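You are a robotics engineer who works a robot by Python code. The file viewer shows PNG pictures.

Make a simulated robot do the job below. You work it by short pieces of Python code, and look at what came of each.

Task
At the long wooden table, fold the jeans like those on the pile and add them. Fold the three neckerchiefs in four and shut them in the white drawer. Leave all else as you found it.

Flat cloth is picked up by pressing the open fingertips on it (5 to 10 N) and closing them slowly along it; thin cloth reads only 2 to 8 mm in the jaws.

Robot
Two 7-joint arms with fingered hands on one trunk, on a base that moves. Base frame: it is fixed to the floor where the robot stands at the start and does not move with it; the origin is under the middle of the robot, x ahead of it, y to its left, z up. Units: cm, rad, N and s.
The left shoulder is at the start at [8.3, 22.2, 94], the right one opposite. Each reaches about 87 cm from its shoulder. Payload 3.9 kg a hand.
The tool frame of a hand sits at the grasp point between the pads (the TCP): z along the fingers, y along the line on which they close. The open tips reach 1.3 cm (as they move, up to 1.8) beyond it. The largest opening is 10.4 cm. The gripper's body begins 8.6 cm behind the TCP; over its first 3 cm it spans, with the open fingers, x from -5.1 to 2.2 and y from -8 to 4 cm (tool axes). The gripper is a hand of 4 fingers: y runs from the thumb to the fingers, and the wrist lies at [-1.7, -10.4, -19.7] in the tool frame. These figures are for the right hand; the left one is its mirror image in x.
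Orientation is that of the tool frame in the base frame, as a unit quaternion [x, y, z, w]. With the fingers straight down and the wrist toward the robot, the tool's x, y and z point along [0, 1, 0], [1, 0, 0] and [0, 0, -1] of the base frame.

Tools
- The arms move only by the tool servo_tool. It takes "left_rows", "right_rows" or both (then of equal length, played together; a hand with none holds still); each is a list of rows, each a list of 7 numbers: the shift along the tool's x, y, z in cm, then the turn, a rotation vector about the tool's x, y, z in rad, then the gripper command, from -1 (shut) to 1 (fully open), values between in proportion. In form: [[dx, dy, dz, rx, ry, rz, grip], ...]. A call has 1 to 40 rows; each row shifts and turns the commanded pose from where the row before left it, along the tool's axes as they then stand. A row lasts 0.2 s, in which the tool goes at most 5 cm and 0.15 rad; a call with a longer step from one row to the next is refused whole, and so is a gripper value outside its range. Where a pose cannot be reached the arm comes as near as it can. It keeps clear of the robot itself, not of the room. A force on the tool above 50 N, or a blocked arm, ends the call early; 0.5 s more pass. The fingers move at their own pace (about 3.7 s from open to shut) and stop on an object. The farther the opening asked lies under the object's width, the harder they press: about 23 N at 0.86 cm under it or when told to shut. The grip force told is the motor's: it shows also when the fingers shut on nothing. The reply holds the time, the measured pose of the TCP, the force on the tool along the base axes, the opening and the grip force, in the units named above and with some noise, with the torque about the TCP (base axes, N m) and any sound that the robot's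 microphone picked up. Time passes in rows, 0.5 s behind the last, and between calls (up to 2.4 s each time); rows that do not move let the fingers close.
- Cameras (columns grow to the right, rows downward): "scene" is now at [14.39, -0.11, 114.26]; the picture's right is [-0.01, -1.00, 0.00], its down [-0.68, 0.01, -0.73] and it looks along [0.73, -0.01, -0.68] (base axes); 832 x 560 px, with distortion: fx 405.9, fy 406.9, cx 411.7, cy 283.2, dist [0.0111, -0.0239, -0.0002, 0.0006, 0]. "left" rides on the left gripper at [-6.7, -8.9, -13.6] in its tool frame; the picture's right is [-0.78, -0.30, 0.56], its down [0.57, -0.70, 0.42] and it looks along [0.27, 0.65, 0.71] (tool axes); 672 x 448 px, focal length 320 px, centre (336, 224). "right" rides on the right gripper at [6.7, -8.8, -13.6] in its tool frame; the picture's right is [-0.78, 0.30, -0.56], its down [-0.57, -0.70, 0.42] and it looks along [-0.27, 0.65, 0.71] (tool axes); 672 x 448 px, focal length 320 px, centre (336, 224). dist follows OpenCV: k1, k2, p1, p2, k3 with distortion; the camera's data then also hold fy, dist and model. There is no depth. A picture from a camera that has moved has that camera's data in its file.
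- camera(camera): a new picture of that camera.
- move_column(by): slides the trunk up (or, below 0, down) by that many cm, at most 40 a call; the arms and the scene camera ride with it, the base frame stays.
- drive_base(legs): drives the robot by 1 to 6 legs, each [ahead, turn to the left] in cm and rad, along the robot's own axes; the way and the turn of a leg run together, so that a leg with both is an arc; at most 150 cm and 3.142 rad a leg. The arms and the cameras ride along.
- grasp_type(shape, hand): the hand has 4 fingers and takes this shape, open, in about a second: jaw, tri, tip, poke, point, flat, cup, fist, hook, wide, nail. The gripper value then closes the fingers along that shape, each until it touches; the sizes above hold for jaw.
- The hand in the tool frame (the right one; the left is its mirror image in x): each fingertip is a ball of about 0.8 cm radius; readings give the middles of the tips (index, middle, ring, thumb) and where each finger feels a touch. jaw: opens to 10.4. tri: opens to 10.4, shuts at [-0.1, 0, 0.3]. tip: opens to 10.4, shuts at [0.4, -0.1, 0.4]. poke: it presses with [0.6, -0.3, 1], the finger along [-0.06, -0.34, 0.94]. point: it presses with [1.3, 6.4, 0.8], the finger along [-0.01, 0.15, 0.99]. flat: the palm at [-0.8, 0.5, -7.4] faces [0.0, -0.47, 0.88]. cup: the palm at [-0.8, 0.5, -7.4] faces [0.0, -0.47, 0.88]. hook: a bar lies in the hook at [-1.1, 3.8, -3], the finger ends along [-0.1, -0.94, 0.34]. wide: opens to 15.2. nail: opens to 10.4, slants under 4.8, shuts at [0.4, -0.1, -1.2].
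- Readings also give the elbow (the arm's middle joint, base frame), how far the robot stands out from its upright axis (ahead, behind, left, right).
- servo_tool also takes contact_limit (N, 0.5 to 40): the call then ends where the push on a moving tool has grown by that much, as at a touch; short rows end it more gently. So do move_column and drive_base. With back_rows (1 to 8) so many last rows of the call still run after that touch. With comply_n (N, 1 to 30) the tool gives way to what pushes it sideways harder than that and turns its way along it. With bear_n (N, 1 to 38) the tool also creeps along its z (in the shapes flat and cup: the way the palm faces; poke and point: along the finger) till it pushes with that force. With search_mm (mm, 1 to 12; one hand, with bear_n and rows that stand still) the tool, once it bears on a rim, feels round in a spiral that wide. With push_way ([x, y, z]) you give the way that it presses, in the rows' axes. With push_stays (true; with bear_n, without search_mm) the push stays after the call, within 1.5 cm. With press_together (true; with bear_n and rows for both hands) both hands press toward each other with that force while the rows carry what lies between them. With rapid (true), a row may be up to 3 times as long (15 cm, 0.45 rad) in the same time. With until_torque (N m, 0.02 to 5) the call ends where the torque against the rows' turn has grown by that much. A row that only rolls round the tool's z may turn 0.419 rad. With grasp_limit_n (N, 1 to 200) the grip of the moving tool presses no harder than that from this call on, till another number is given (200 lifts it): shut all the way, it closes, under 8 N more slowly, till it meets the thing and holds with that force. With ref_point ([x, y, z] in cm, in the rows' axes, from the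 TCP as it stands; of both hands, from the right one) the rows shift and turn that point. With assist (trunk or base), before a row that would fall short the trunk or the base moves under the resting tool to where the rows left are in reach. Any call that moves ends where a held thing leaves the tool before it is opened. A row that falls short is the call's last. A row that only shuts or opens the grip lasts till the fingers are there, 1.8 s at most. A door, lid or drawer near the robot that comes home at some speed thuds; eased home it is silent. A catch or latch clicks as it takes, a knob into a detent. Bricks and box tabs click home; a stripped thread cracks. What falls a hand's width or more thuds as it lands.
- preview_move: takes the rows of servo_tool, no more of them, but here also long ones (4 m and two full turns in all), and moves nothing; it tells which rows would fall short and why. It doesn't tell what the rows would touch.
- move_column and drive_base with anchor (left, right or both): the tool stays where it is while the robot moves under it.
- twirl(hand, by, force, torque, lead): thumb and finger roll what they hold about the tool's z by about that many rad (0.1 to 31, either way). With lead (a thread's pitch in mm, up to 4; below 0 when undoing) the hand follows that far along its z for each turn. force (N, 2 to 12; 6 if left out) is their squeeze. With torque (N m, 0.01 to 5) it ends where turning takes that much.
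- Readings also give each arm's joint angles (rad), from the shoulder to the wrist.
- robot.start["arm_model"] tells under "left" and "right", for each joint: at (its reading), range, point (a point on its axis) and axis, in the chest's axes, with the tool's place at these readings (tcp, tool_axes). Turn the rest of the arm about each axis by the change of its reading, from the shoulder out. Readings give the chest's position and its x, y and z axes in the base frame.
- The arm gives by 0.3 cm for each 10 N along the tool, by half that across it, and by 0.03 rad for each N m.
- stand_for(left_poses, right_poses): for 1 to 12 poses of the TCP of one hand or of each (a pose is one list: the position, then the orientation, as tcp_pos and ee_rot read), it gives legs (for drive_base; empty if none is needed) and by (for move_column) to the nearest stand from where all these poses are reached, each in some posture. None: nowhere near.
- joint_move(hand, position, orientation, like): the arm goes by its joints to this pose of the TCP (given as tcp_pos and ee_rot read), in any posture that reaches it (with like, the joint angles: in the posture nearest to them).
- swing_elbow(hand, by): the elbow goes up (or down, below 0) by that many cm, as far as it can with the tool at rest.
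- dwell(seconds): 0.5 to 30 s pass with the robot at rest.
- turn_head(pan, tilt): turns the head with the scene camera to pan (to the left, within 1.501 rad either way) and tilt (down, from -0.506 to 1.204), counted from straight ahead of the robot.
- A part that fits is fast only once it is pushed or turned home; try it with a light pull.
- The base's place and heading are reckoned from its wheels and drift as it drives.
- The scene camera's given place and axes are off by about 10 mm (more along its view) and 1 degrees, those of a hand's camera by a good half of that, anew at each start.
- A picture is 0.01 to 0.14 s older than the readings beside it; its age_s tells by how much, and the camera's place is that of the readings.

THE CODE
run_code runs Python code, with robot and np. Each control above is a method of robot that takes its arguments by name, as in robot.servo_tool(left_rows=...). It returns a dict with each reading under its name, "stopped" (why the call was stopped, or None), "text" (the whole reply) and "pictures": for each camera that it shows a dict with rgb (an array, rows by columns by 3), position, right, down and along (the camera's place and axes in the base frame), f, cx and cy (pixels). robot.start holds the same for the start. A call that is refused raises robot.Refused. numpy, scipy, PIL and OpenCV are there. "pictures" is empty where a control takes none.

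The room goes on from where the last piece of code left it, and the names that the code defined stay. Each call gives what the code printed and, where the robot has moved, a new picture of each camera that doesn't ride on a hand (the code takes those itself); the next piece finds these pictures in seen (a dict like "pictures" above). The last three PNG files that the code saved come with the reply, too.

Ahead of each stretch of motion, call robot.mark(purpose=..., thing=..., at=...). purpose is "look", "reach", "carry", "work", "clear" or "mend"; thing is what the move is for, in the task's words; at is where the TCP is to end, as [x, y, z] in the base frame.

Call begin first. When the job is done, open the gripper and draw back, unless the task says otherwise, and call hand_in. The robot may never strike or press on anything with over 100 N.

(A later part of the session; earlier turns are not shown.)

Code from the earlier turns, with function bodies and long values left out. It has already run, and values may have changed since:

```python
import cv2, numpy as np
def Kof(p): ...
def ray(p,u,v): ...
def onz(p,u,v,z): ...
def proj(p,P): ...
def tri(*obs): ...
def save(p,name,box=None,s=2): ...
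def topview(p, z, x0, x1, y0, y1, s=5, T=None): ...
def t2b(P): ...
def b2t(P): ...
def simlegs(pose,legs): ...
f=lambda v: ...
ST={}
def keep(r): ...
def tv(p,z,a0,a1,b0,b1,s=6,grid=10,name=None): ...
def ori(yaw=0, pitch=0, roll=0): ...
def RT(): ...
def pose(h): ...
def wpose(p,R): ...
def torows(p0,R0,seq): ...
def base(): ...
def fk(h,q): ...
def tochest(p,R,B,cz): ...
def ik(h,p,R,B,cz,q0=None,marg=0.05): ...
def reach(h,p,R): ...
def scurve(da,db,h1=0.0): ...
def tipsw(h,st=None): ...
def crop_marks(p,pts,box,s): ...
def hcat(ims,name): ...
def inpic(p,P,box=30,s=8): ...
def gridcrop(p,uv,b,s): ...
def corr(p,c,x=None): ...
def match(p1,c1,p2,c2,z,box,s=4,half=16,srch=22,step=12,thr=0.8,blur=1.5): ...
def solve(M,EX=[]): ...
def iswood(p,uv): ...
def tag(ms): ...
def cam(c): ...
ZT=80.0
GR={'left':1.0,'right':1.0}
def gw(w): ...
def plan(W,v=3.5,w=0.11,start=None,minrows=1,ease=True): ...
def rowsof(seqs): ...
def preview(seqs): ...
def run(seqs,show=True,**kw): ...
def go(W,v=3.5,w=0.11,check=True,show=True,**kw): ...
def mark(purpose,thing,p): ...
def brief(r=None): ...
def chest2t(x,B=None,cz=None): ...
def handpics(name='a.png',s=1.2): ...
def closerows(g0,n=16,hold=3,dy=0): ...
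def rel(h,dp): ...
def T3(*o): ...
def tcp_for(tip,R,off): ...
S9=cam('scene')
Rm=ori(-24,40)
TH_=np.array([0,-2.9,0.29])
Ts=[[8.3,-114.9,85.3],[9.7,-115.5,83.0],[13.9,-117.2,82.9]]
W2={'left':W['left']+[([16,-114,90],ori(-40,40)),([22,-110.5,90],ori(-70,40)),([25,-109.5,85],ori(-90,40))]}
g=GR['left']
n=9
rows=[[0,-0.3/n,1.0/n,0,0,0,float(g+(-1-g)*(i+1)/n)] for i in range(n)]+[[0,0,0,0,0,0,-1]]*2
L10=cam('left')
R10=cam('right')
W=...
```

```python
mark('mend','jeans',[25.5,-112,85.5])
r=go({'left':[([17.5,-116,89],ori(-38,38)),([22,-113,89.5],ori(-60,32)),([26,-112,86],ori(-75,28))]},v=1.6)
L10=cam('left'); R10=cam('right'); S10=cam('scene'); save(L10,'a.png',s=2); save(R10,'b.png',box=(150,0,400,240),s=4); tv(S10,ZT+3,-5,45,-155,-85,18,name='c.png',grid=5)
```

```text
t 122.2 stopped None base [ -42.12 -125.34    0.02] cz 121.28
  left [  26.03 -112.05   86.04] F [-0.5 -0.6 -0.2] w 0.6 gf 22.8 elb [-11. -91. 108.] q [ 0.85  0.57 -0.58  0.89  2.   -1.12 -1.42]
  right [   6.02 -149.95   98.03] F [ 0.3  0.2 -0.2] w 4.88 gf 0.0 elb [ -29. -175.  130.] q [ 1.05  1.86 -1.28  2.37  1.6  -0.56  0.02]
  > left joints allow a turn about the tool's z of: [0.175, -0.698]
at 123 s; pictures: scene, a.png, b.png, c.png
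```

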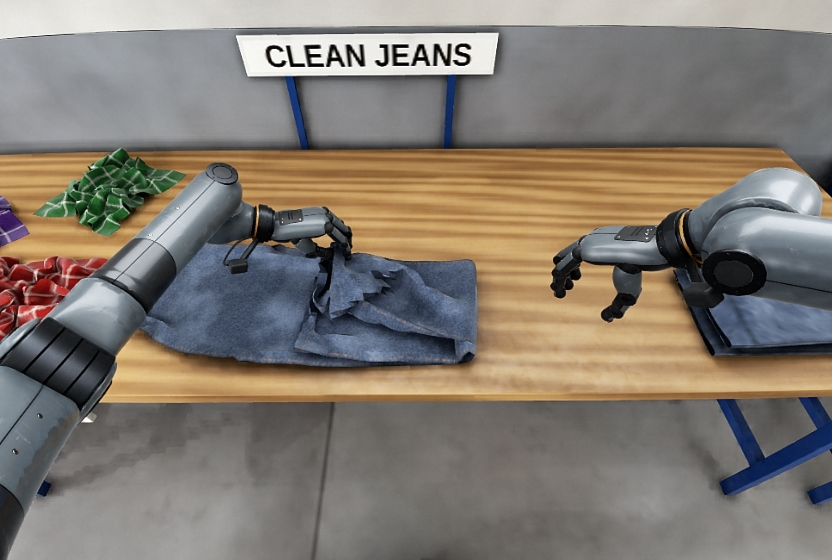

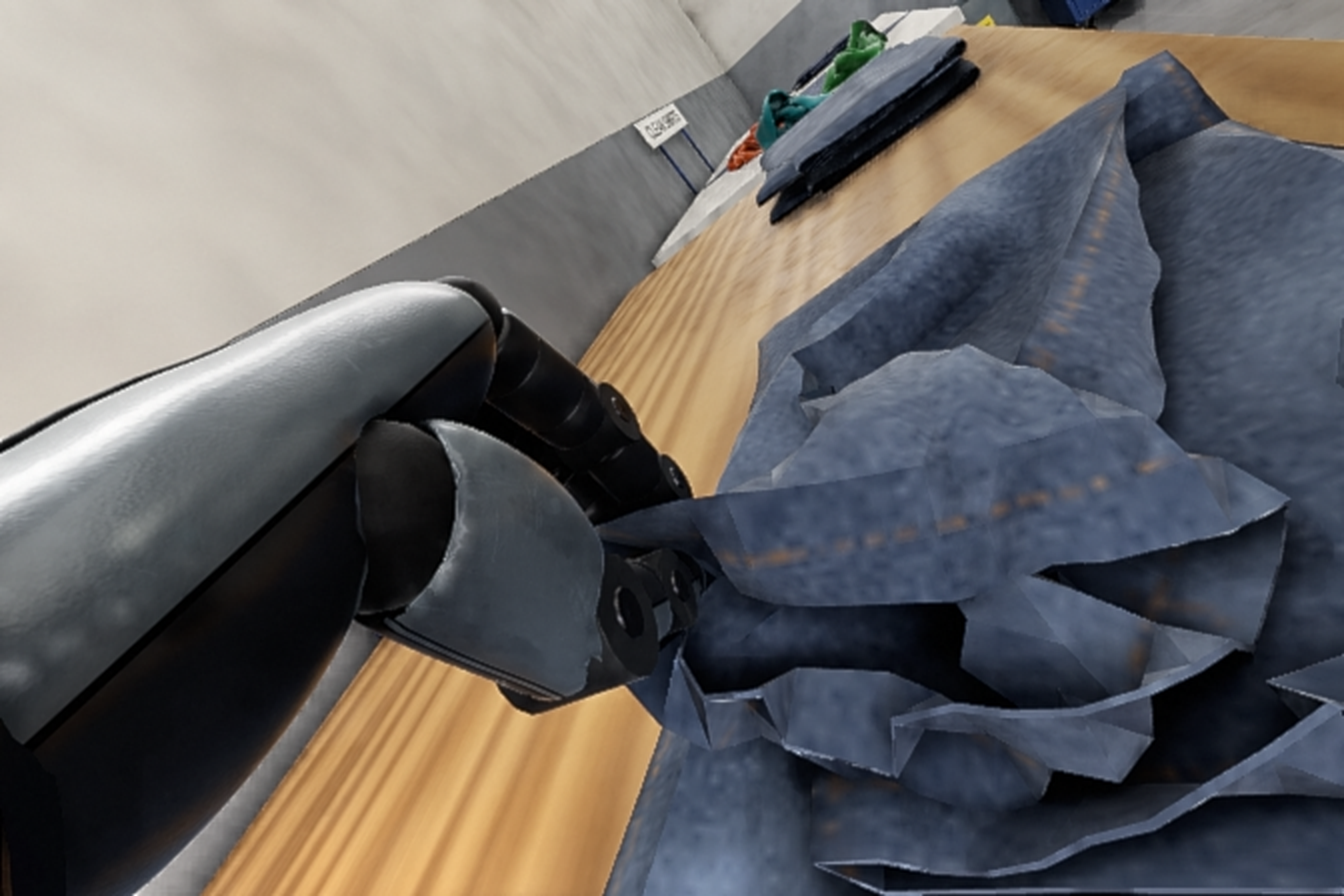

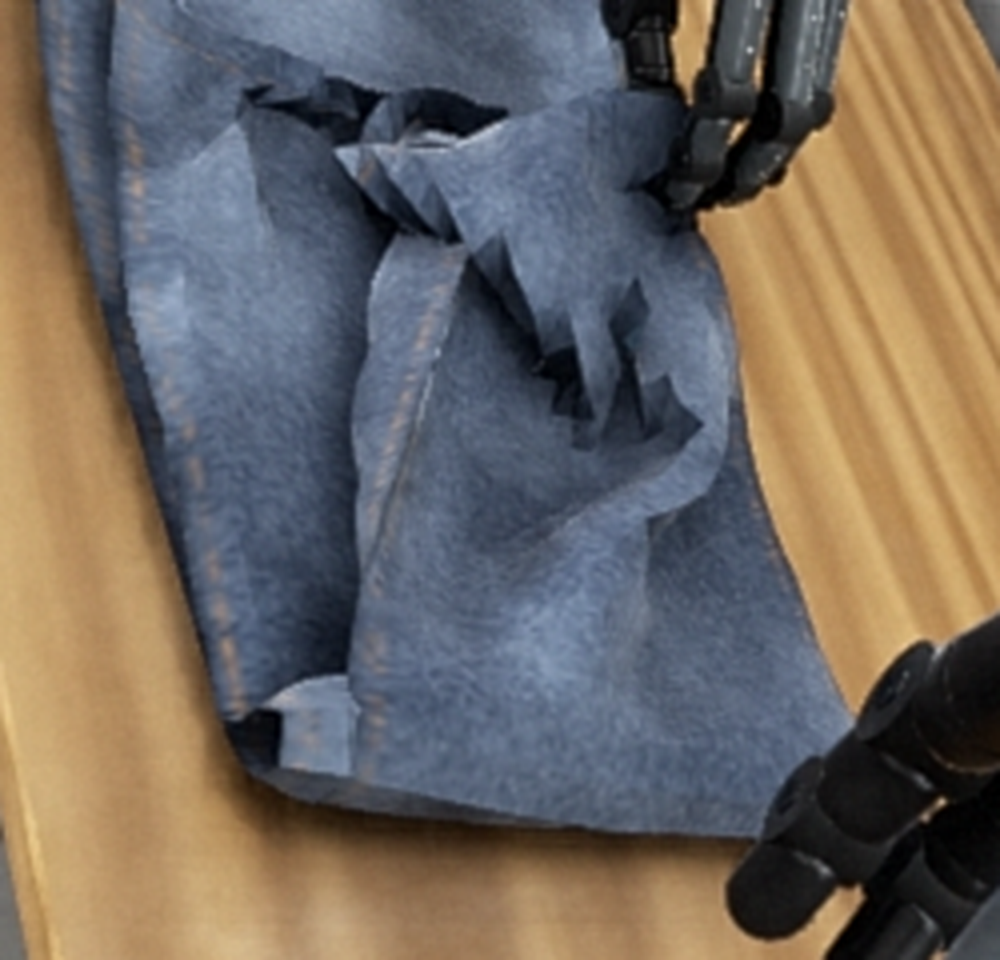

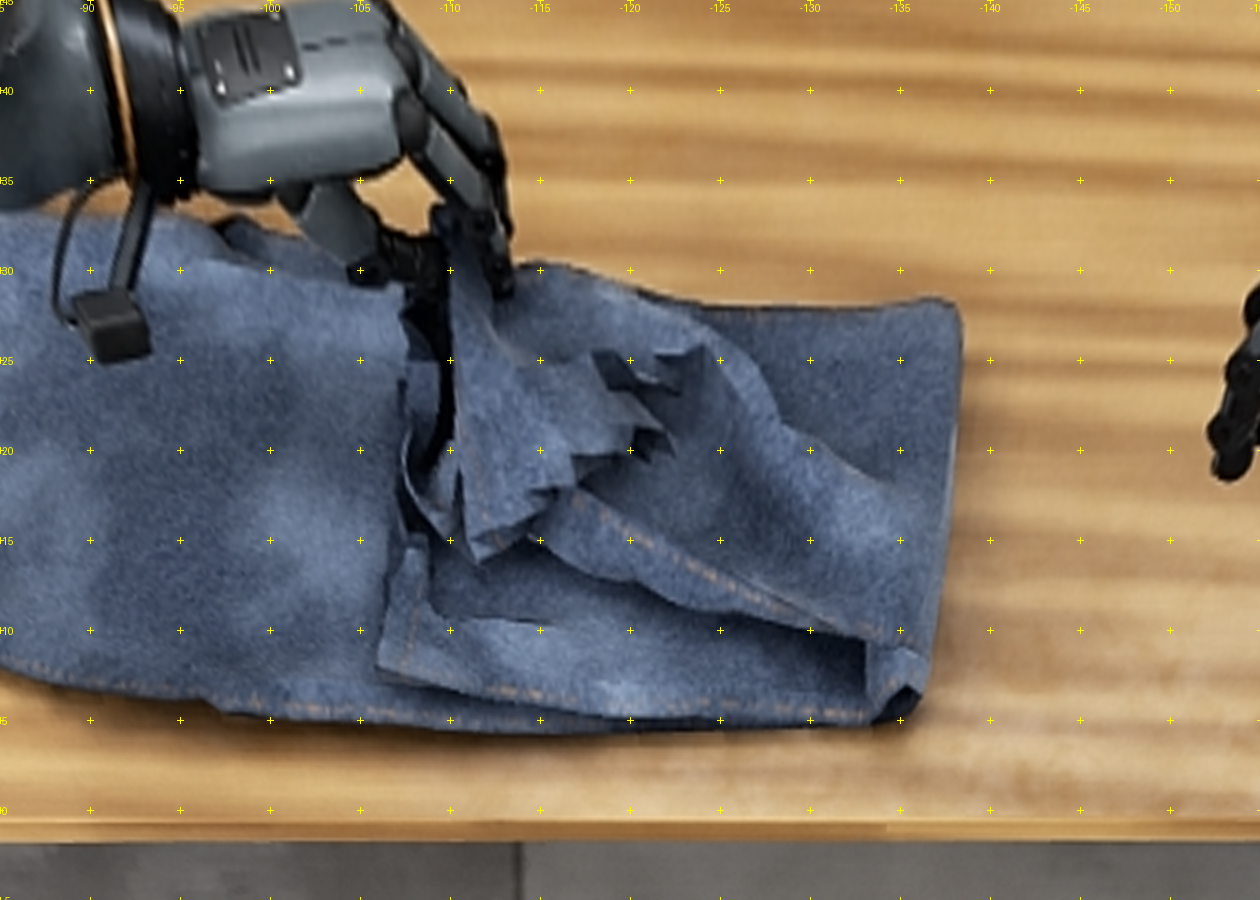

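```python
for z in (82.5,83,83.5,84):
    print(z,'R',[b2t(onz(R10,150+u/4,v/4,z))[:2].round(1) for u,v in((450,280),(420,370),(390,480))],'L',[b2t(onz(L10,u/2,v/2,z))[:2].round(1) for u,v in((1043,355),(1080,280),(1108,190))])
    print('   edge R',[b2t(onz(R10,150+u/4,v/4,z))[:2].round(1) for u,v in((385,260),(365,350),(353,430))],'L',[b2t(onz(L10,u/2,v/2,z))[:2].round(1) for u,v in((1160,410),(1157,330),(1158,265))])
hcat([tv(R10,83.3,0,35,-140,-100,20,grid=5),tv(L10,83.3,0,35,-140,-100,20,grid=5)],'a.png')
```

```text
82.5 R [array([  17.3, -116.4]), array([  14.8, -121. ]), array([  12.4, -125.8])] L [array([  16. , -120.2]), array([  13.9, -123.5]), array([  11.2, -129.2])]
   edge R [array([  14.9, -116.2]), array([  13. , -120.5]), array([  11.7, -124. ])] L [array([  14.6, -115.4]), array([  13.5, -118.6]), array([  12.2, -121.8])]
83 R [array([  16.9, -117. ]), array([  14.5, -121.5]), array([  12.1, -126.3])] L [array([  16. , -119.3]), array([  14. , -122.5]), array([  11.4, -128. ])]
   edge R [array([  14.6, -116.8]), array([  12.7, -121.1]), array([  11.4, -124.5])] L [array([  14.7, -114.7]), array([  13.6, -117.8]), array([  12.4, -120.9])]
83.5 R [array([  16.5, -117.6]), array([  14.1, -122. ]), array([  11.8, -126.7])] L [array([  16. , -118.4]), array([  14.1, -121.5]), array([  11.6, -126.7])]
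   edge R [array([  14.2, -117.4]), array([  12.4, -121.6]), array([  11.1, -125. ])] L [array([  14.8, -114. ]), array([  13.7, -117. ]), array([  12.6, -120. ])]
84 R [array([  16.2, -118.2]), array([  13.8, -122.6]), array([  11.5, -127.2])] L [array([  16.1, -117.6]), array([  14.2, -120.5]), array([  11.8, -125.4])]
   edge R [array([  13.9, -118. ]), array([  12.1, -122.1]), array([  10.8, -125.4])] L [array([  14.8, -113.4]), array([  13.8, -116.2]), array([  12.7, -119. ])]
at 123 s; pictures: a.png
```

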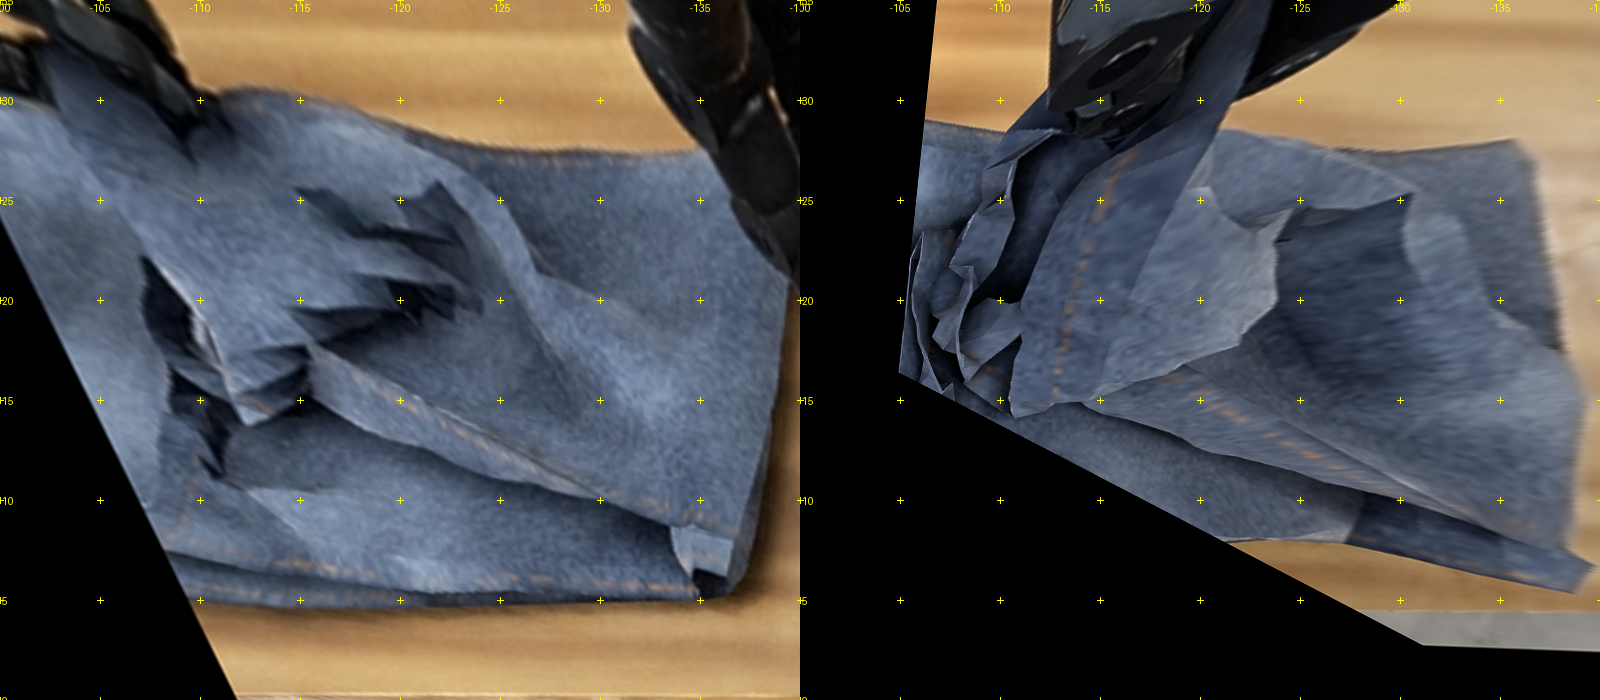

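```python
Rm=ori(-20,4); TH_=np.array([0,-3.3,0.27])
tt=np.array([11.6,-117.4,82.8]); pg=tcp_for(tt,Rm,TH_)
mark('mend','jeans',pg)
W={'right':[([9,-135,96],ori(10,4),gw(5)),(pg+[0,0,5],Rm,gw(5)),(pg,Rm)]}
r=go(W,v=[4,3.5,1.5]); print(b2t(tipsw('right')))
g=GR['right']; n=11
rows=[[0,-1.8/n,0,0,0,0,float(g+(-1-g)*(i+1)/n)] for i in range(n)]+[[0,0,0,0,0,0,-1]]*2
if r is not None:
    r=keep(robot.servo_tool(right_rows=rows)); GR['right']=-1; brief()
L10,R10=handpics()
```

```text
t 126.3 stopped None base [ -42.11 -125.35    0.02] cz 121.4
  left [  26.05 -112.04   85.95] F [-0.3 -0.6 -0.9] w 0.57 gf 22.8 elb [-11. -92. 108.] q [ 0.85  0.57 -0.58  0.89  2.   -1.11 -1.42]
  right [  14.64 -118.5    83.26] F [0.4 0.2 0.1] w 4.9 gf 0.0 elb [  -7. -149.  109.] q [ 1.09  0.35 -1.52  1.55  0.43 -1.53  1.96]
  > right joints allow a turn about the tool's z of: [1.222, -1.571]
[[  17.99 -118.68   83.09]
 [  17.32 -120.65   83.08]
 [  16.74 -122.63   83.41]
 [  11.46 -117.29   82.64]]
t 129.4 stopped None base [ -42.11 -125.35    0.02] cz 121.4
  left [  26.04 -112.06   85.96] F [-0.2 -0.4 -0.2] w 0.57 gf 23.3 elb [-11. -92. 108.] q [ 0.85  0.57 -0.58  0.89  2.   -1.11 -1.42]
  right [  13.03 -117.93   83.2 ] F [ 1.1 -0.3  0.2] w 0.0 gf 23.0 elb [  -7. -149.  109.] q [ 1.07  0.34 -1.52  1.58  0.41 -1.57  1.98]
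  > left_mean force: [-0.03, -0.57, -0.31]
  > right_mean force: [0.95, 0.19, 0.12]
  > right joints allow a turn about the tool's z of: [1.396, -1.571]
at 130 s; pictures: scene, a.png
```

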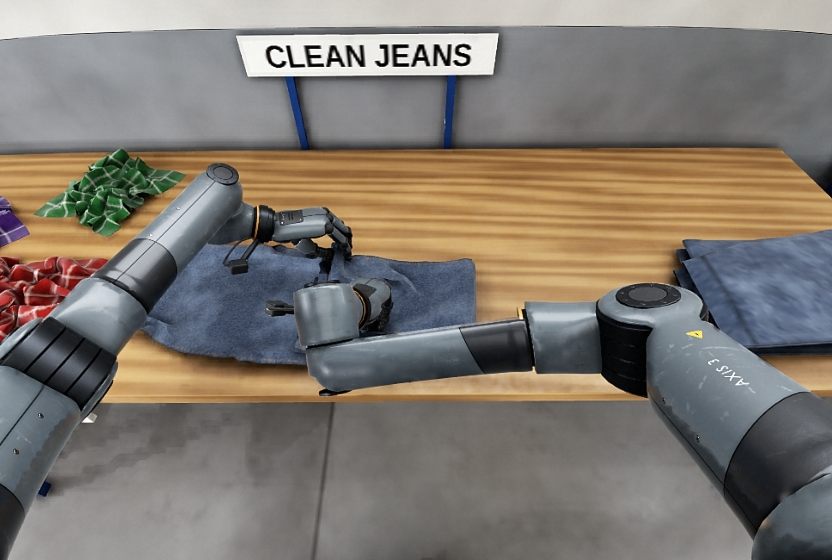

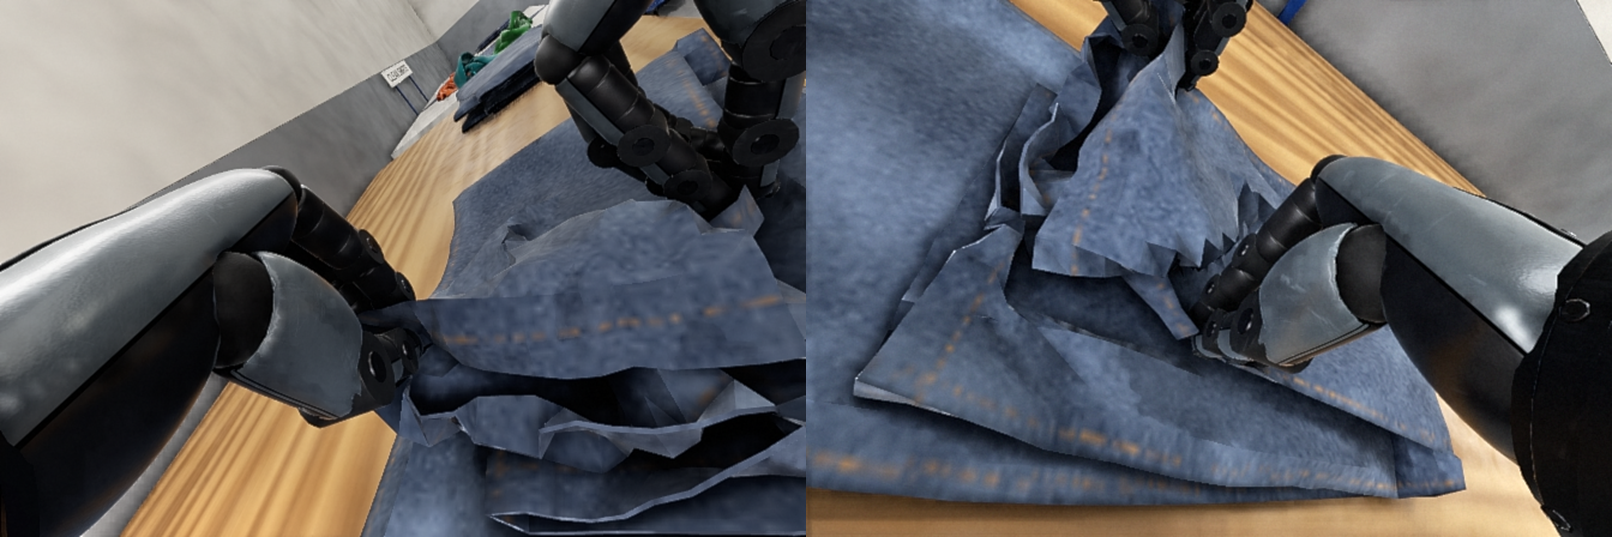

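```python
r=go({'right':[([9.5,-118.2,83.1],ori(-10,4)),([6.3,-118.6,83.2],ori(0,4))]},v=1.0)
L10,R10=handpics()
```

```text
t 131.8 stopped None base [ -42.12 -125.34    0.02] cz 121.24
  left [  26.06 -112.     85.96] F [-0.1 -0.4  0. ] w 0.28 gf 22.9 elb [-11. -92. 108.] q [ 0.85  0.57 -0.58  0.88  2.   -1.12 -1.42]
  right [   6.17 -118.61   83.22] F [ 0.4  0.1 -0.1] w 0.0 gf 23.2 elb [  -8. -154.  109.] q [ 1.04  0.53 -1.62  1.92  0.28 -1.45  1.87]
  > right joints allow a turn about the tool's z of: [1.396, -3.84]
at 132 s; pictures: scene, a.png
```

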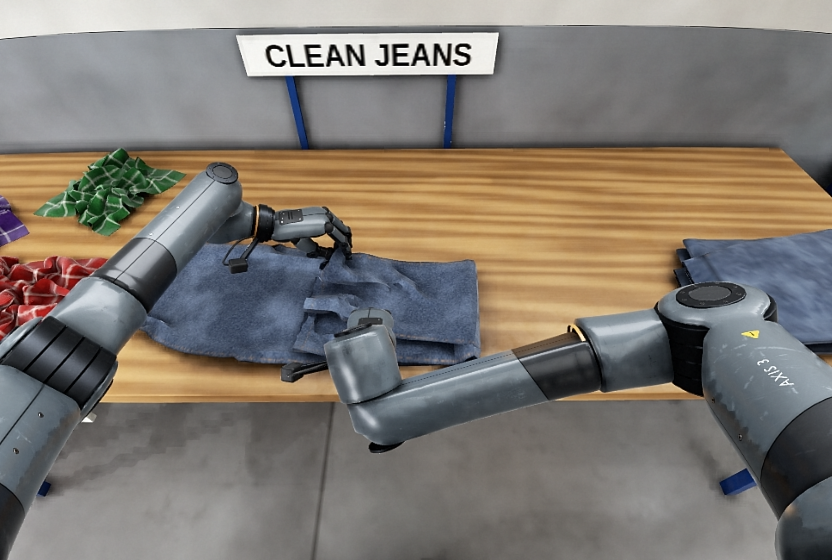

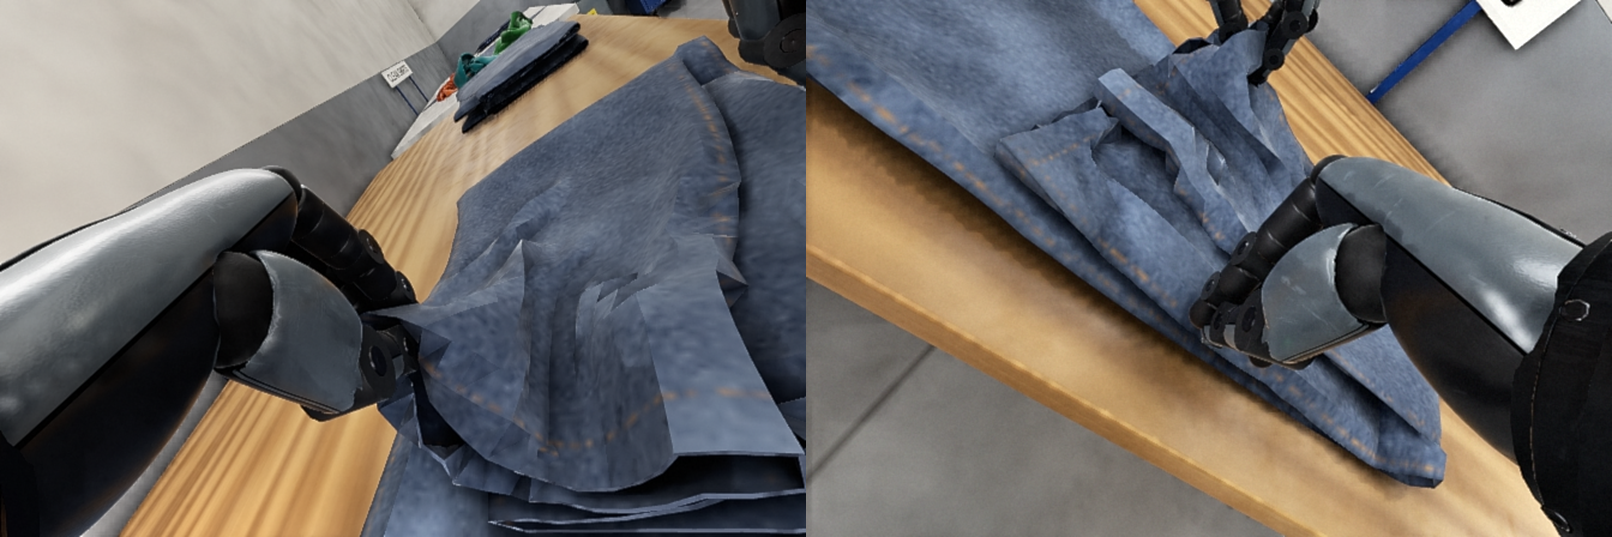

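```python
r=go({'right':[([5,-118.5,87],ori(5,8),gw(2)),([4,-117,91],ori(10,15),gw(4.5))]},v=2.5)
L10=cam('left'); R10=cam('right'); S10=cam('scene'); save(R10,'a.png',box=(100,60,500,400),s=3.5); hcat([tv(R10,83.3,0,35,-135,-100,22,grid=5),tv(S10,83.3,0,35,-140,-100,22,grid=5)],'b.png')
```

```text
t 135.5 stopped None base [ -42.11 -125.35    0.02] cz 121.42
  left [  26.05 -112.01   85.92] F [ 0.2 -0.4 -0.3] w 0.28 gf 23.0 elb [-11. -92. 108.] q [ 0.85  0.57 -0.58  0.88  2.   -1.12 -1.42]
  right [   4.07 -116.95   91.01] F [ 0.7  0.3 -0.5] w 4.3 gf 0.1 elb [  -7. -155.  112.] q [ 1.13  0.6  -1.66  2.13  0.12 -1.52  1.84]
  > right joints allow a turn about the tool's z of: [0.698, -2.793]
at 135 s; pictures: scene, a.png, b.png
```

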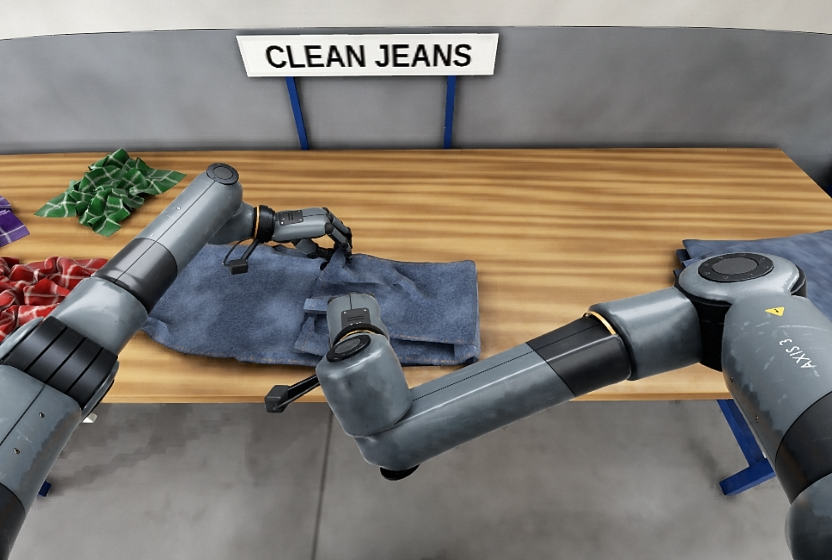

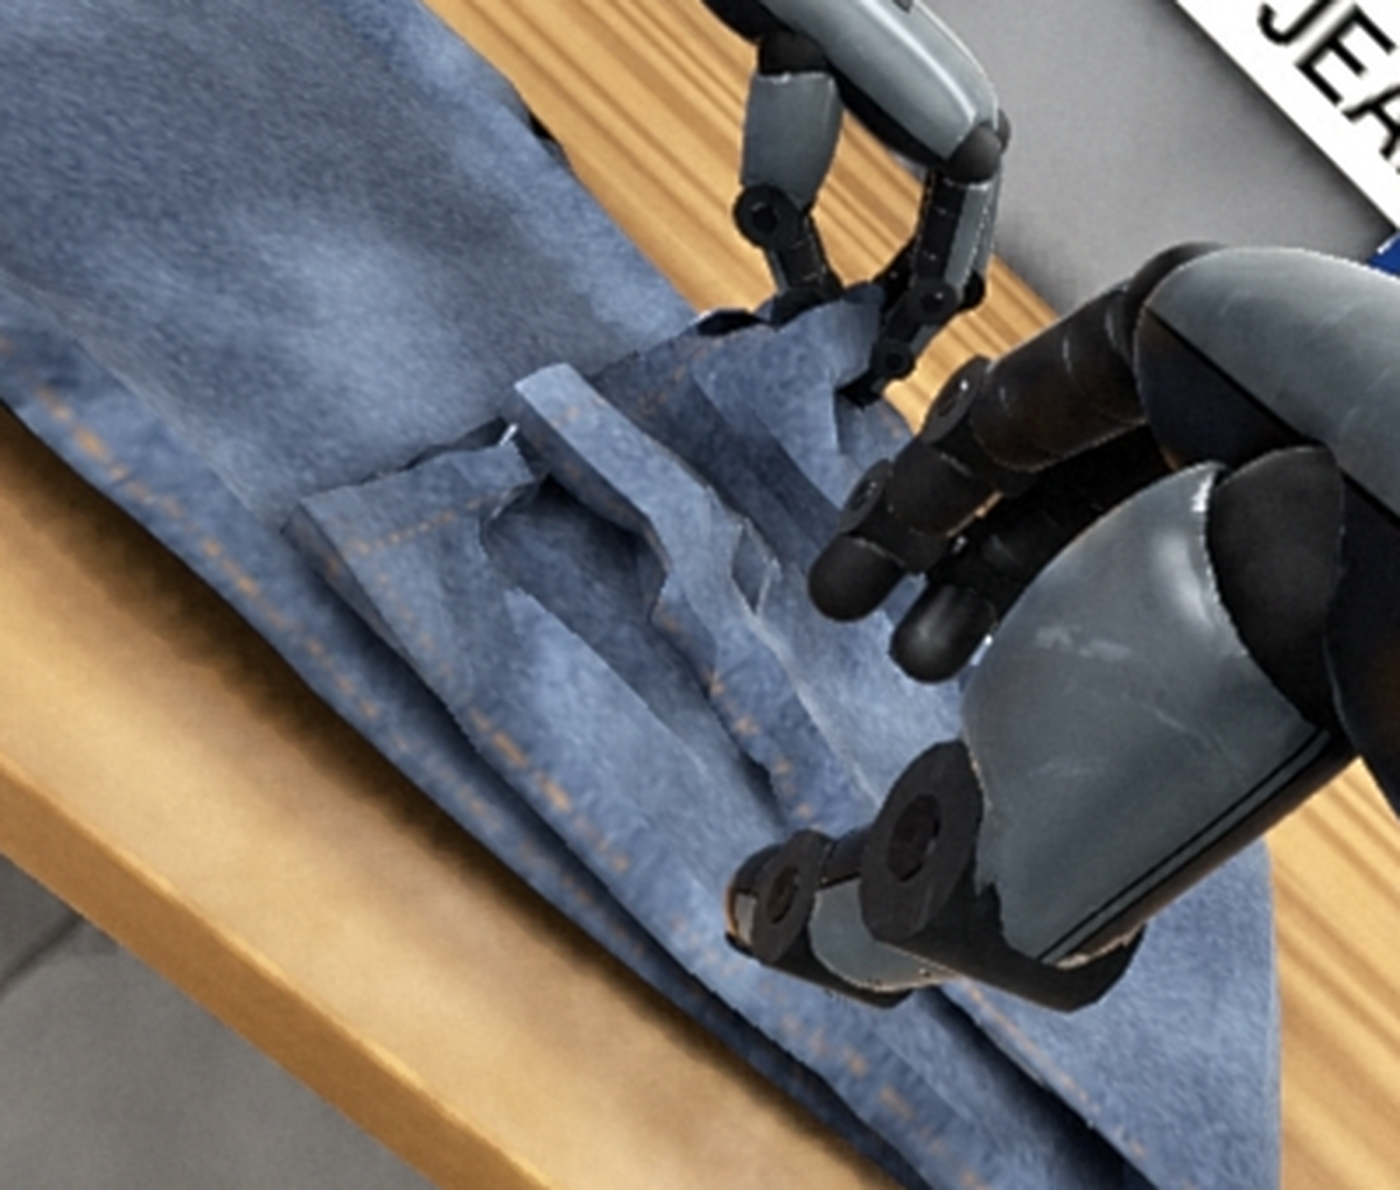

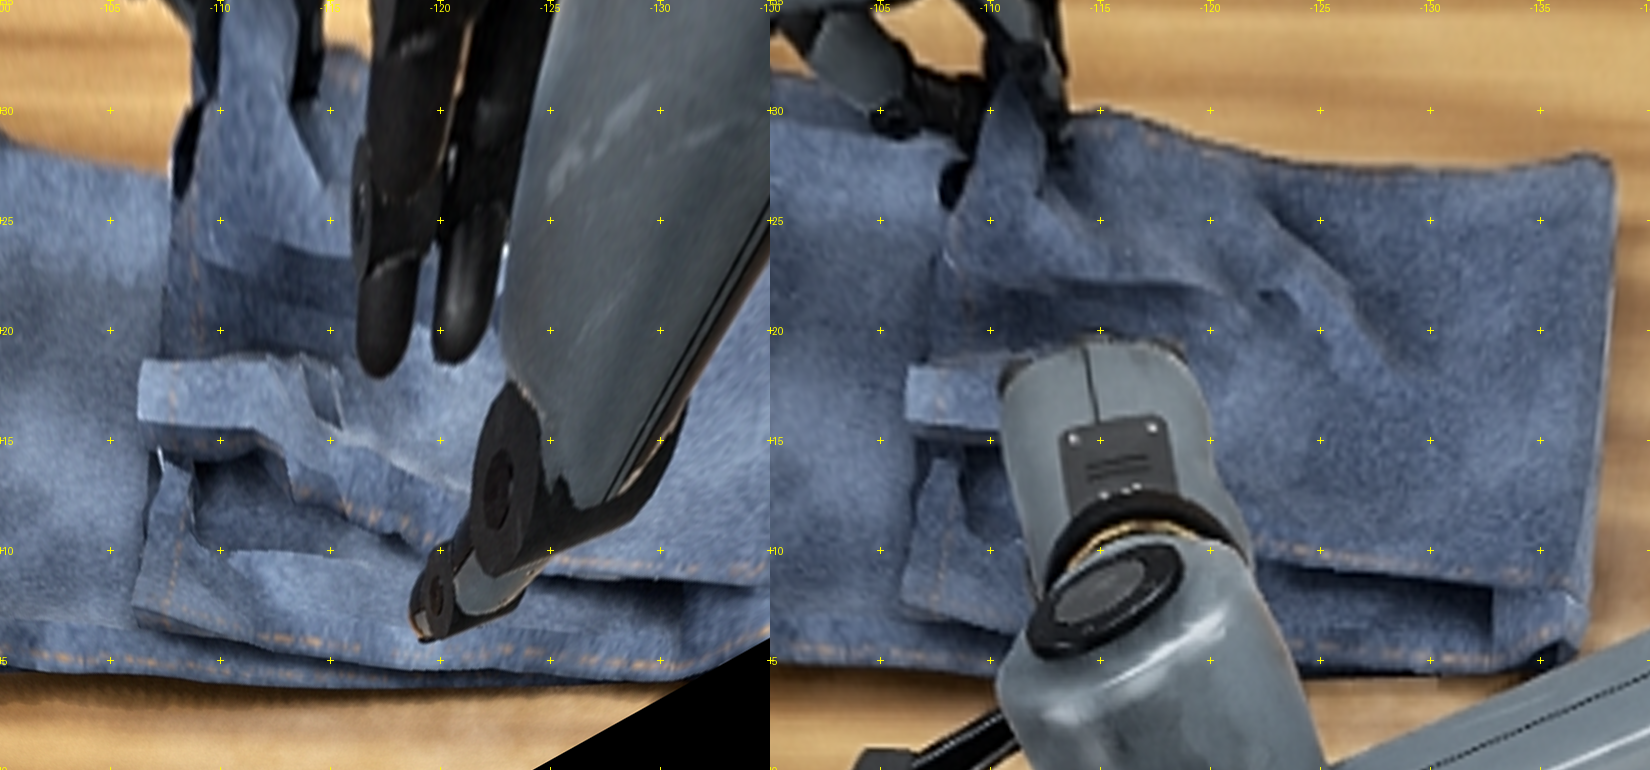

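```python
print(T3((R10,100+515/3.5,60+385/3.5),(S10,*proj(S10,t2b([15.8,-106.3,83.3]))[0])))
Rm=ori(-5,5); pg=np.array([15.4,-111,83.0])
mark('mend','jeans',pg)
r=go({'right':[(pg+[-2,-0.5,6],Rm,gw(5.2)),(pg,Rm)]},v=[3,1.5]); print(b2t(tipsw('right')))
if r is not None:
    g=GR['right']; n=11
    rows=[[0,-0.5/n,0,0,0,0,float(g+(-1-g)*(i+1)/n)] for i in range(n)]+[[0,0,0,0,0,0,-1]]*2
    r=keep(robot.servo_tool(right_rows=rows)); GR['right']=-1; brief()
L10,R10=handpics()
```

```text
(array([  15.5 , -106.44,   83.69]), [0.01, 0.01])
t 137.7 stopped None base [ -42.11 -125.35    0.02] cz 121.42
  left [  26.05 -112.01   85.93] F [ 0.  -0.7 -0.2] w 0.28 gf 22.8 elb [-11. -92. 108.] q [ 0.85  0.57 -0.58  0.88  2.   -1.12 -1.42]
  right [  15.43 -111.05   83.01] F [0.4 0.2 0.1] w 5.05 gf 0.0 elb [  -7. -144.  110.] q [ 1.14  0.2  -1.56  1.37  0.41 -1.34  1.8 ]
  > right joints allow a turn about the tool's z of: [0.873, -1.222]
[[  18.94 -110.38   82.91]
 [  18.65 -112.35   82.93]
 [  18.59 -114.55   83.3 ]
 [  12.1  -110.73   82.39]]
t 138.5 stopped stopped in row 2 (right hand): the held thing left the tool; the commanded pose is now the measured one base [ -42.11 -125.35    0.02] cz 121.41
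  left [  26.05 -112.02   85.92] F [-0.1 -0.7 -0.2] w 0.28 gf 23.0 elb [-11. -92. 108.] q [ 0.85  0.57 -0.58  0.88  2.   -1.12 -1.42]
  right [  15.4  -111.08   82.95] F [0.4 0.2 0.1] w 3.75 gf 0.0 elb [  -7. -144.  110.] q [ 1.14  0.2  -1.56  1.37  0.41 -1.34  1.8 ]
  > right joints allow a turn about the tool's z of: [0.873, -1.222]
  > stopped in row 2 (right hand): the held thing left the tool; the commanded pose is now the measured one
at 139 s; pictures: scene, a.png
```

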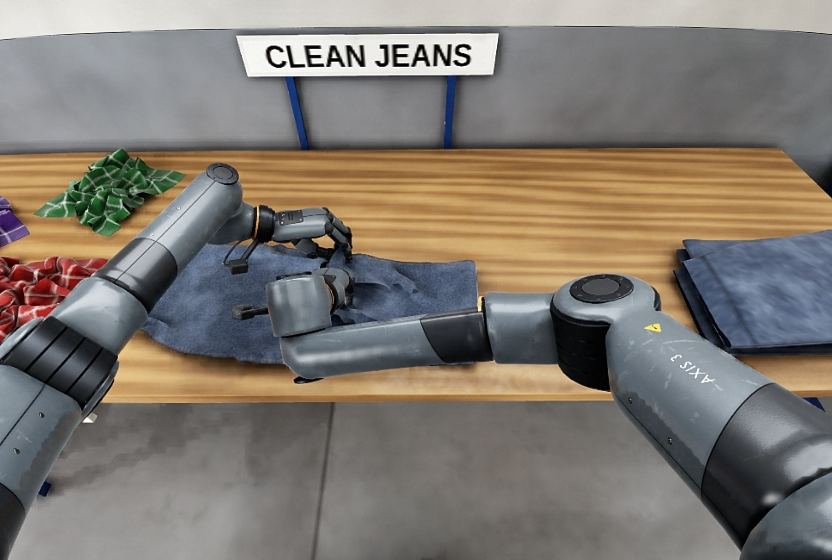

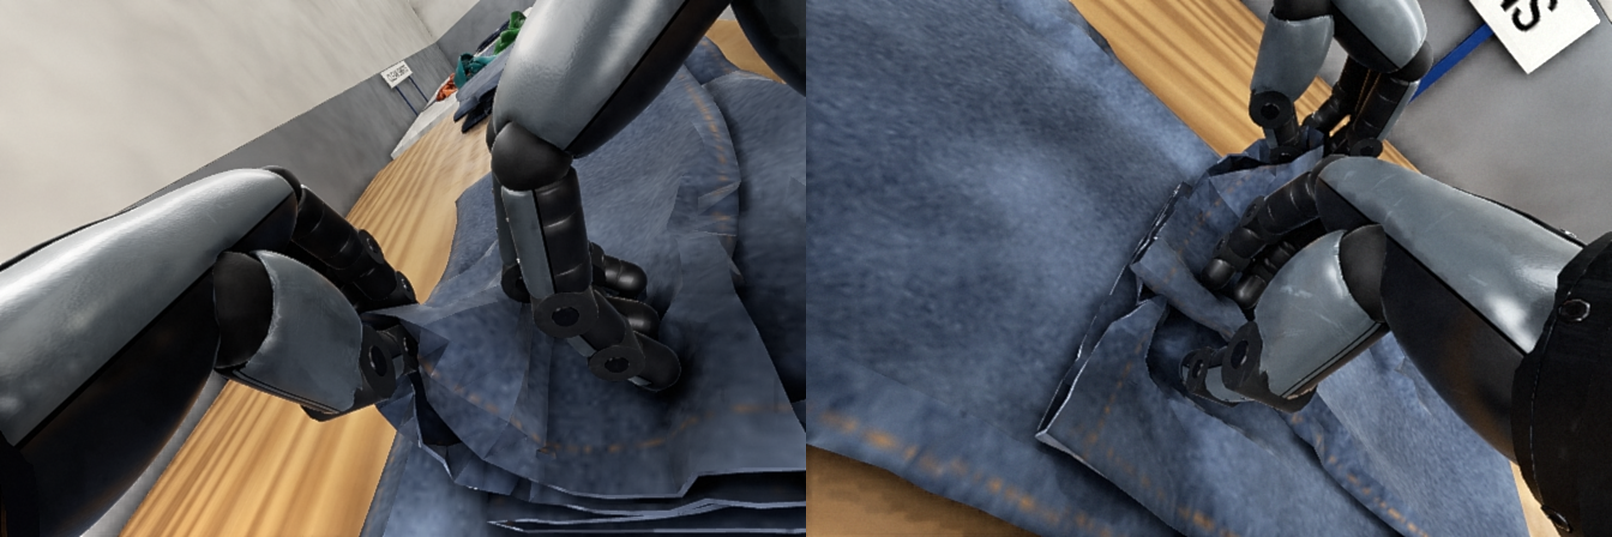

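```python
g=gw(3.7); n=8
rows=[[0,0,0.45/n,0,0,0,float(g+(-1-g)*(i+1)/n)] for i in range(n)]+[[0,0,0,0,0,0,-1]]*2
r=keep(robot.servo_tool(right_rows=rows)); GR['right']=-1; brief()
L10,R10=handpics()
if ST['right_gripper_width']>0.15 and not r['stopped']:
    r=go({'right':[([12.5,-111,84.3],ori(0,10)),([8.8,-111,83.8],ori(5,18))],'left':[([25.5,-112,85.9],),([24.6,-112,85],)]},v=1.0)
    L10,R10=handpics('b.png')
```

```text
t 141.9 stopped None base [ -42.11 -125.35    0.02] cz 121.41
  left [  26.05 -112.02   85.92] F [-0.  -0.5 -0.2] w 0.28 gf 22.9 elb [-11. -92. 108.] q [ 0.85  0.57 -0.58  0.88  2.   -1.12 -1.42]
  right [  15.39 -111.05   82.48] F [ 0.8 -0.   0.1] w 0.75 gf 23.2 elb [  -7. -144.  109.] q [ 1.14  0.19 -1.56  1.36  0.41 -1.33  1.8 ]
  > left_mean force: [0.2, -0.55, -0.21]
  > right_mean force: [0.64, 0.23, 0.06]
  > right joints allow a turn about the tool's z of: [0.873, -1.222]
t 144.2 stopped None base [ -42.11 -125.35    0.02] cz 121.35
  left [  24.51 -111.92   84.87] F [-5.8  0.7 -1. ] w 0.28 gf 23.4 elb [-12. -90. 107.] q [ 0.78  0.61 -0.58  0.98  2.   -1.08 -1.4 ]
  right [   9.08 -111.12   83.88] F [ 6.5 -1.   0.4] w 0.3 gf 22.8 elb [  -7. -148.  109.] q [ 1.11  0.3  -1.71  1.66  0.08 -1.43  1.93]
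  > left joints allow a turn about the tool's z of: [0.349, -0.524]
  > right joints allow a turn about the tool's z of: [1.222, -2.967]
at 144 s; pictures: scene, a.png, b.png
```

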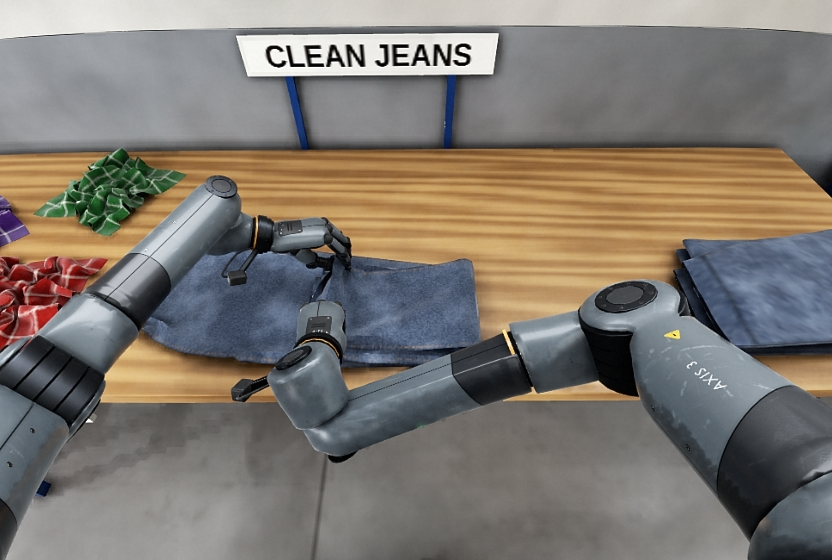

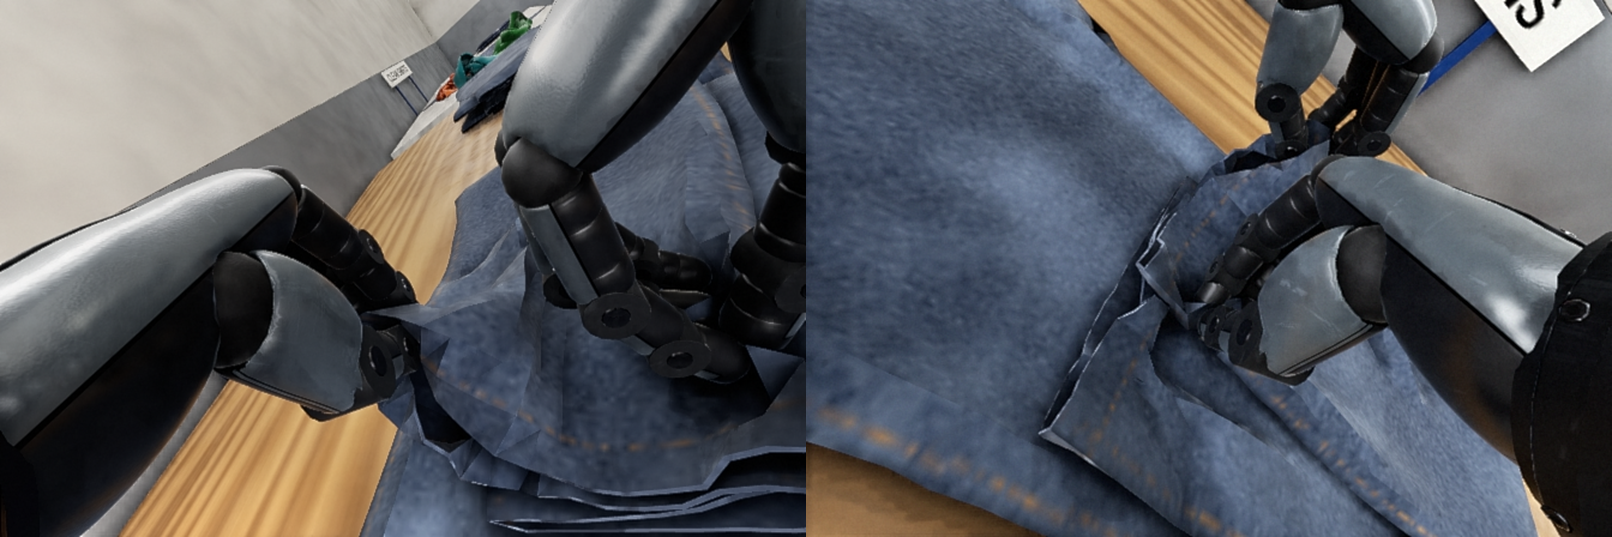

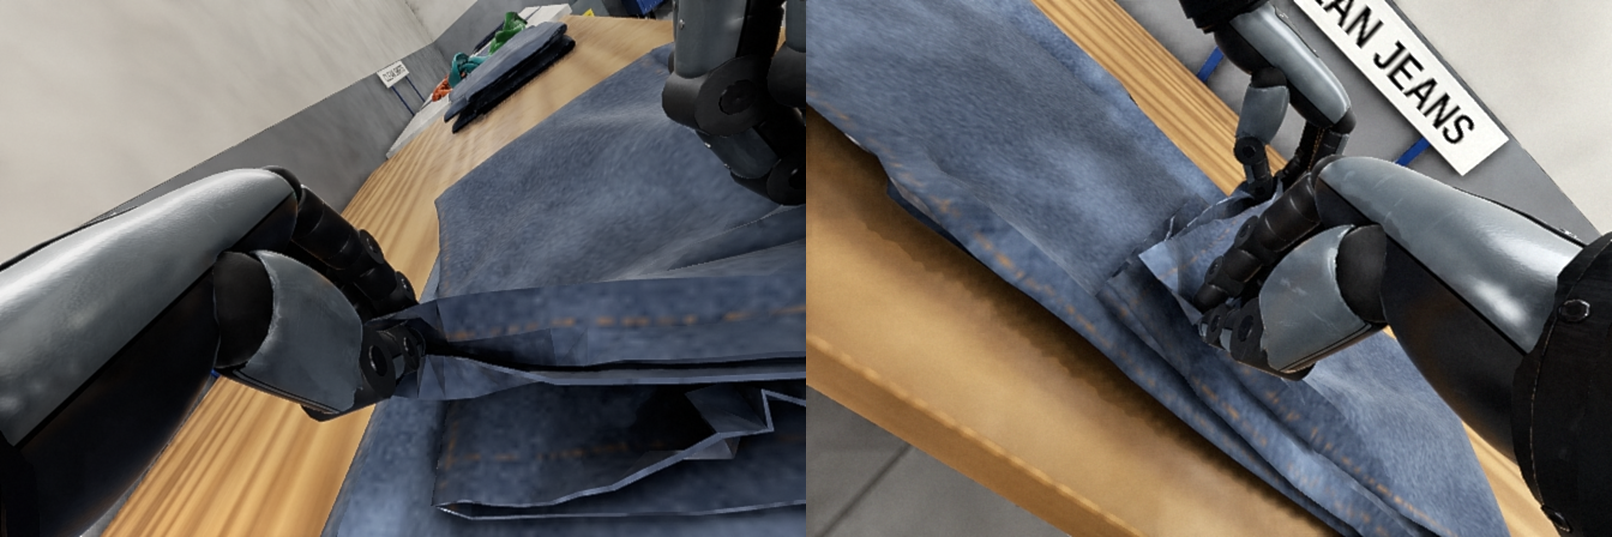

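```python
mark('clear','jeans',[0,-145,97])
r=go({'right':[([9.2,-111,83.6],None,-0.85),([8.3,-111,84.5],None,gw(3)),([6,-112,89],None,gw(4)),([0,-145,96],ori(30,5),gw(5))],
      'left':[([24.2,-112,84.5],None,-0.85),([24.2,-111,85],None,gw(3)),([24,-107,89],None,gw(4)),([12,-80,95],ori(-70,12),gw(5.5))]},v=[1,1,2,4.5])
S10=cam('scene'); tv(S10,ZT+3,-5,45,-150,-60,18,name='b.png',grid=5); L10,R10=handpics()
```

```text
NOT MOVED: right hand would fall short: row 23, 24 (row 23: the arm would meet the robot's body; short by 4.7 cm and 0.052 rad; another posture of the arm reaches the last pose; with assist the robot looks for a place from which the rows are in reach)
at 144 s; pictures: scene, b.png, a.png
```

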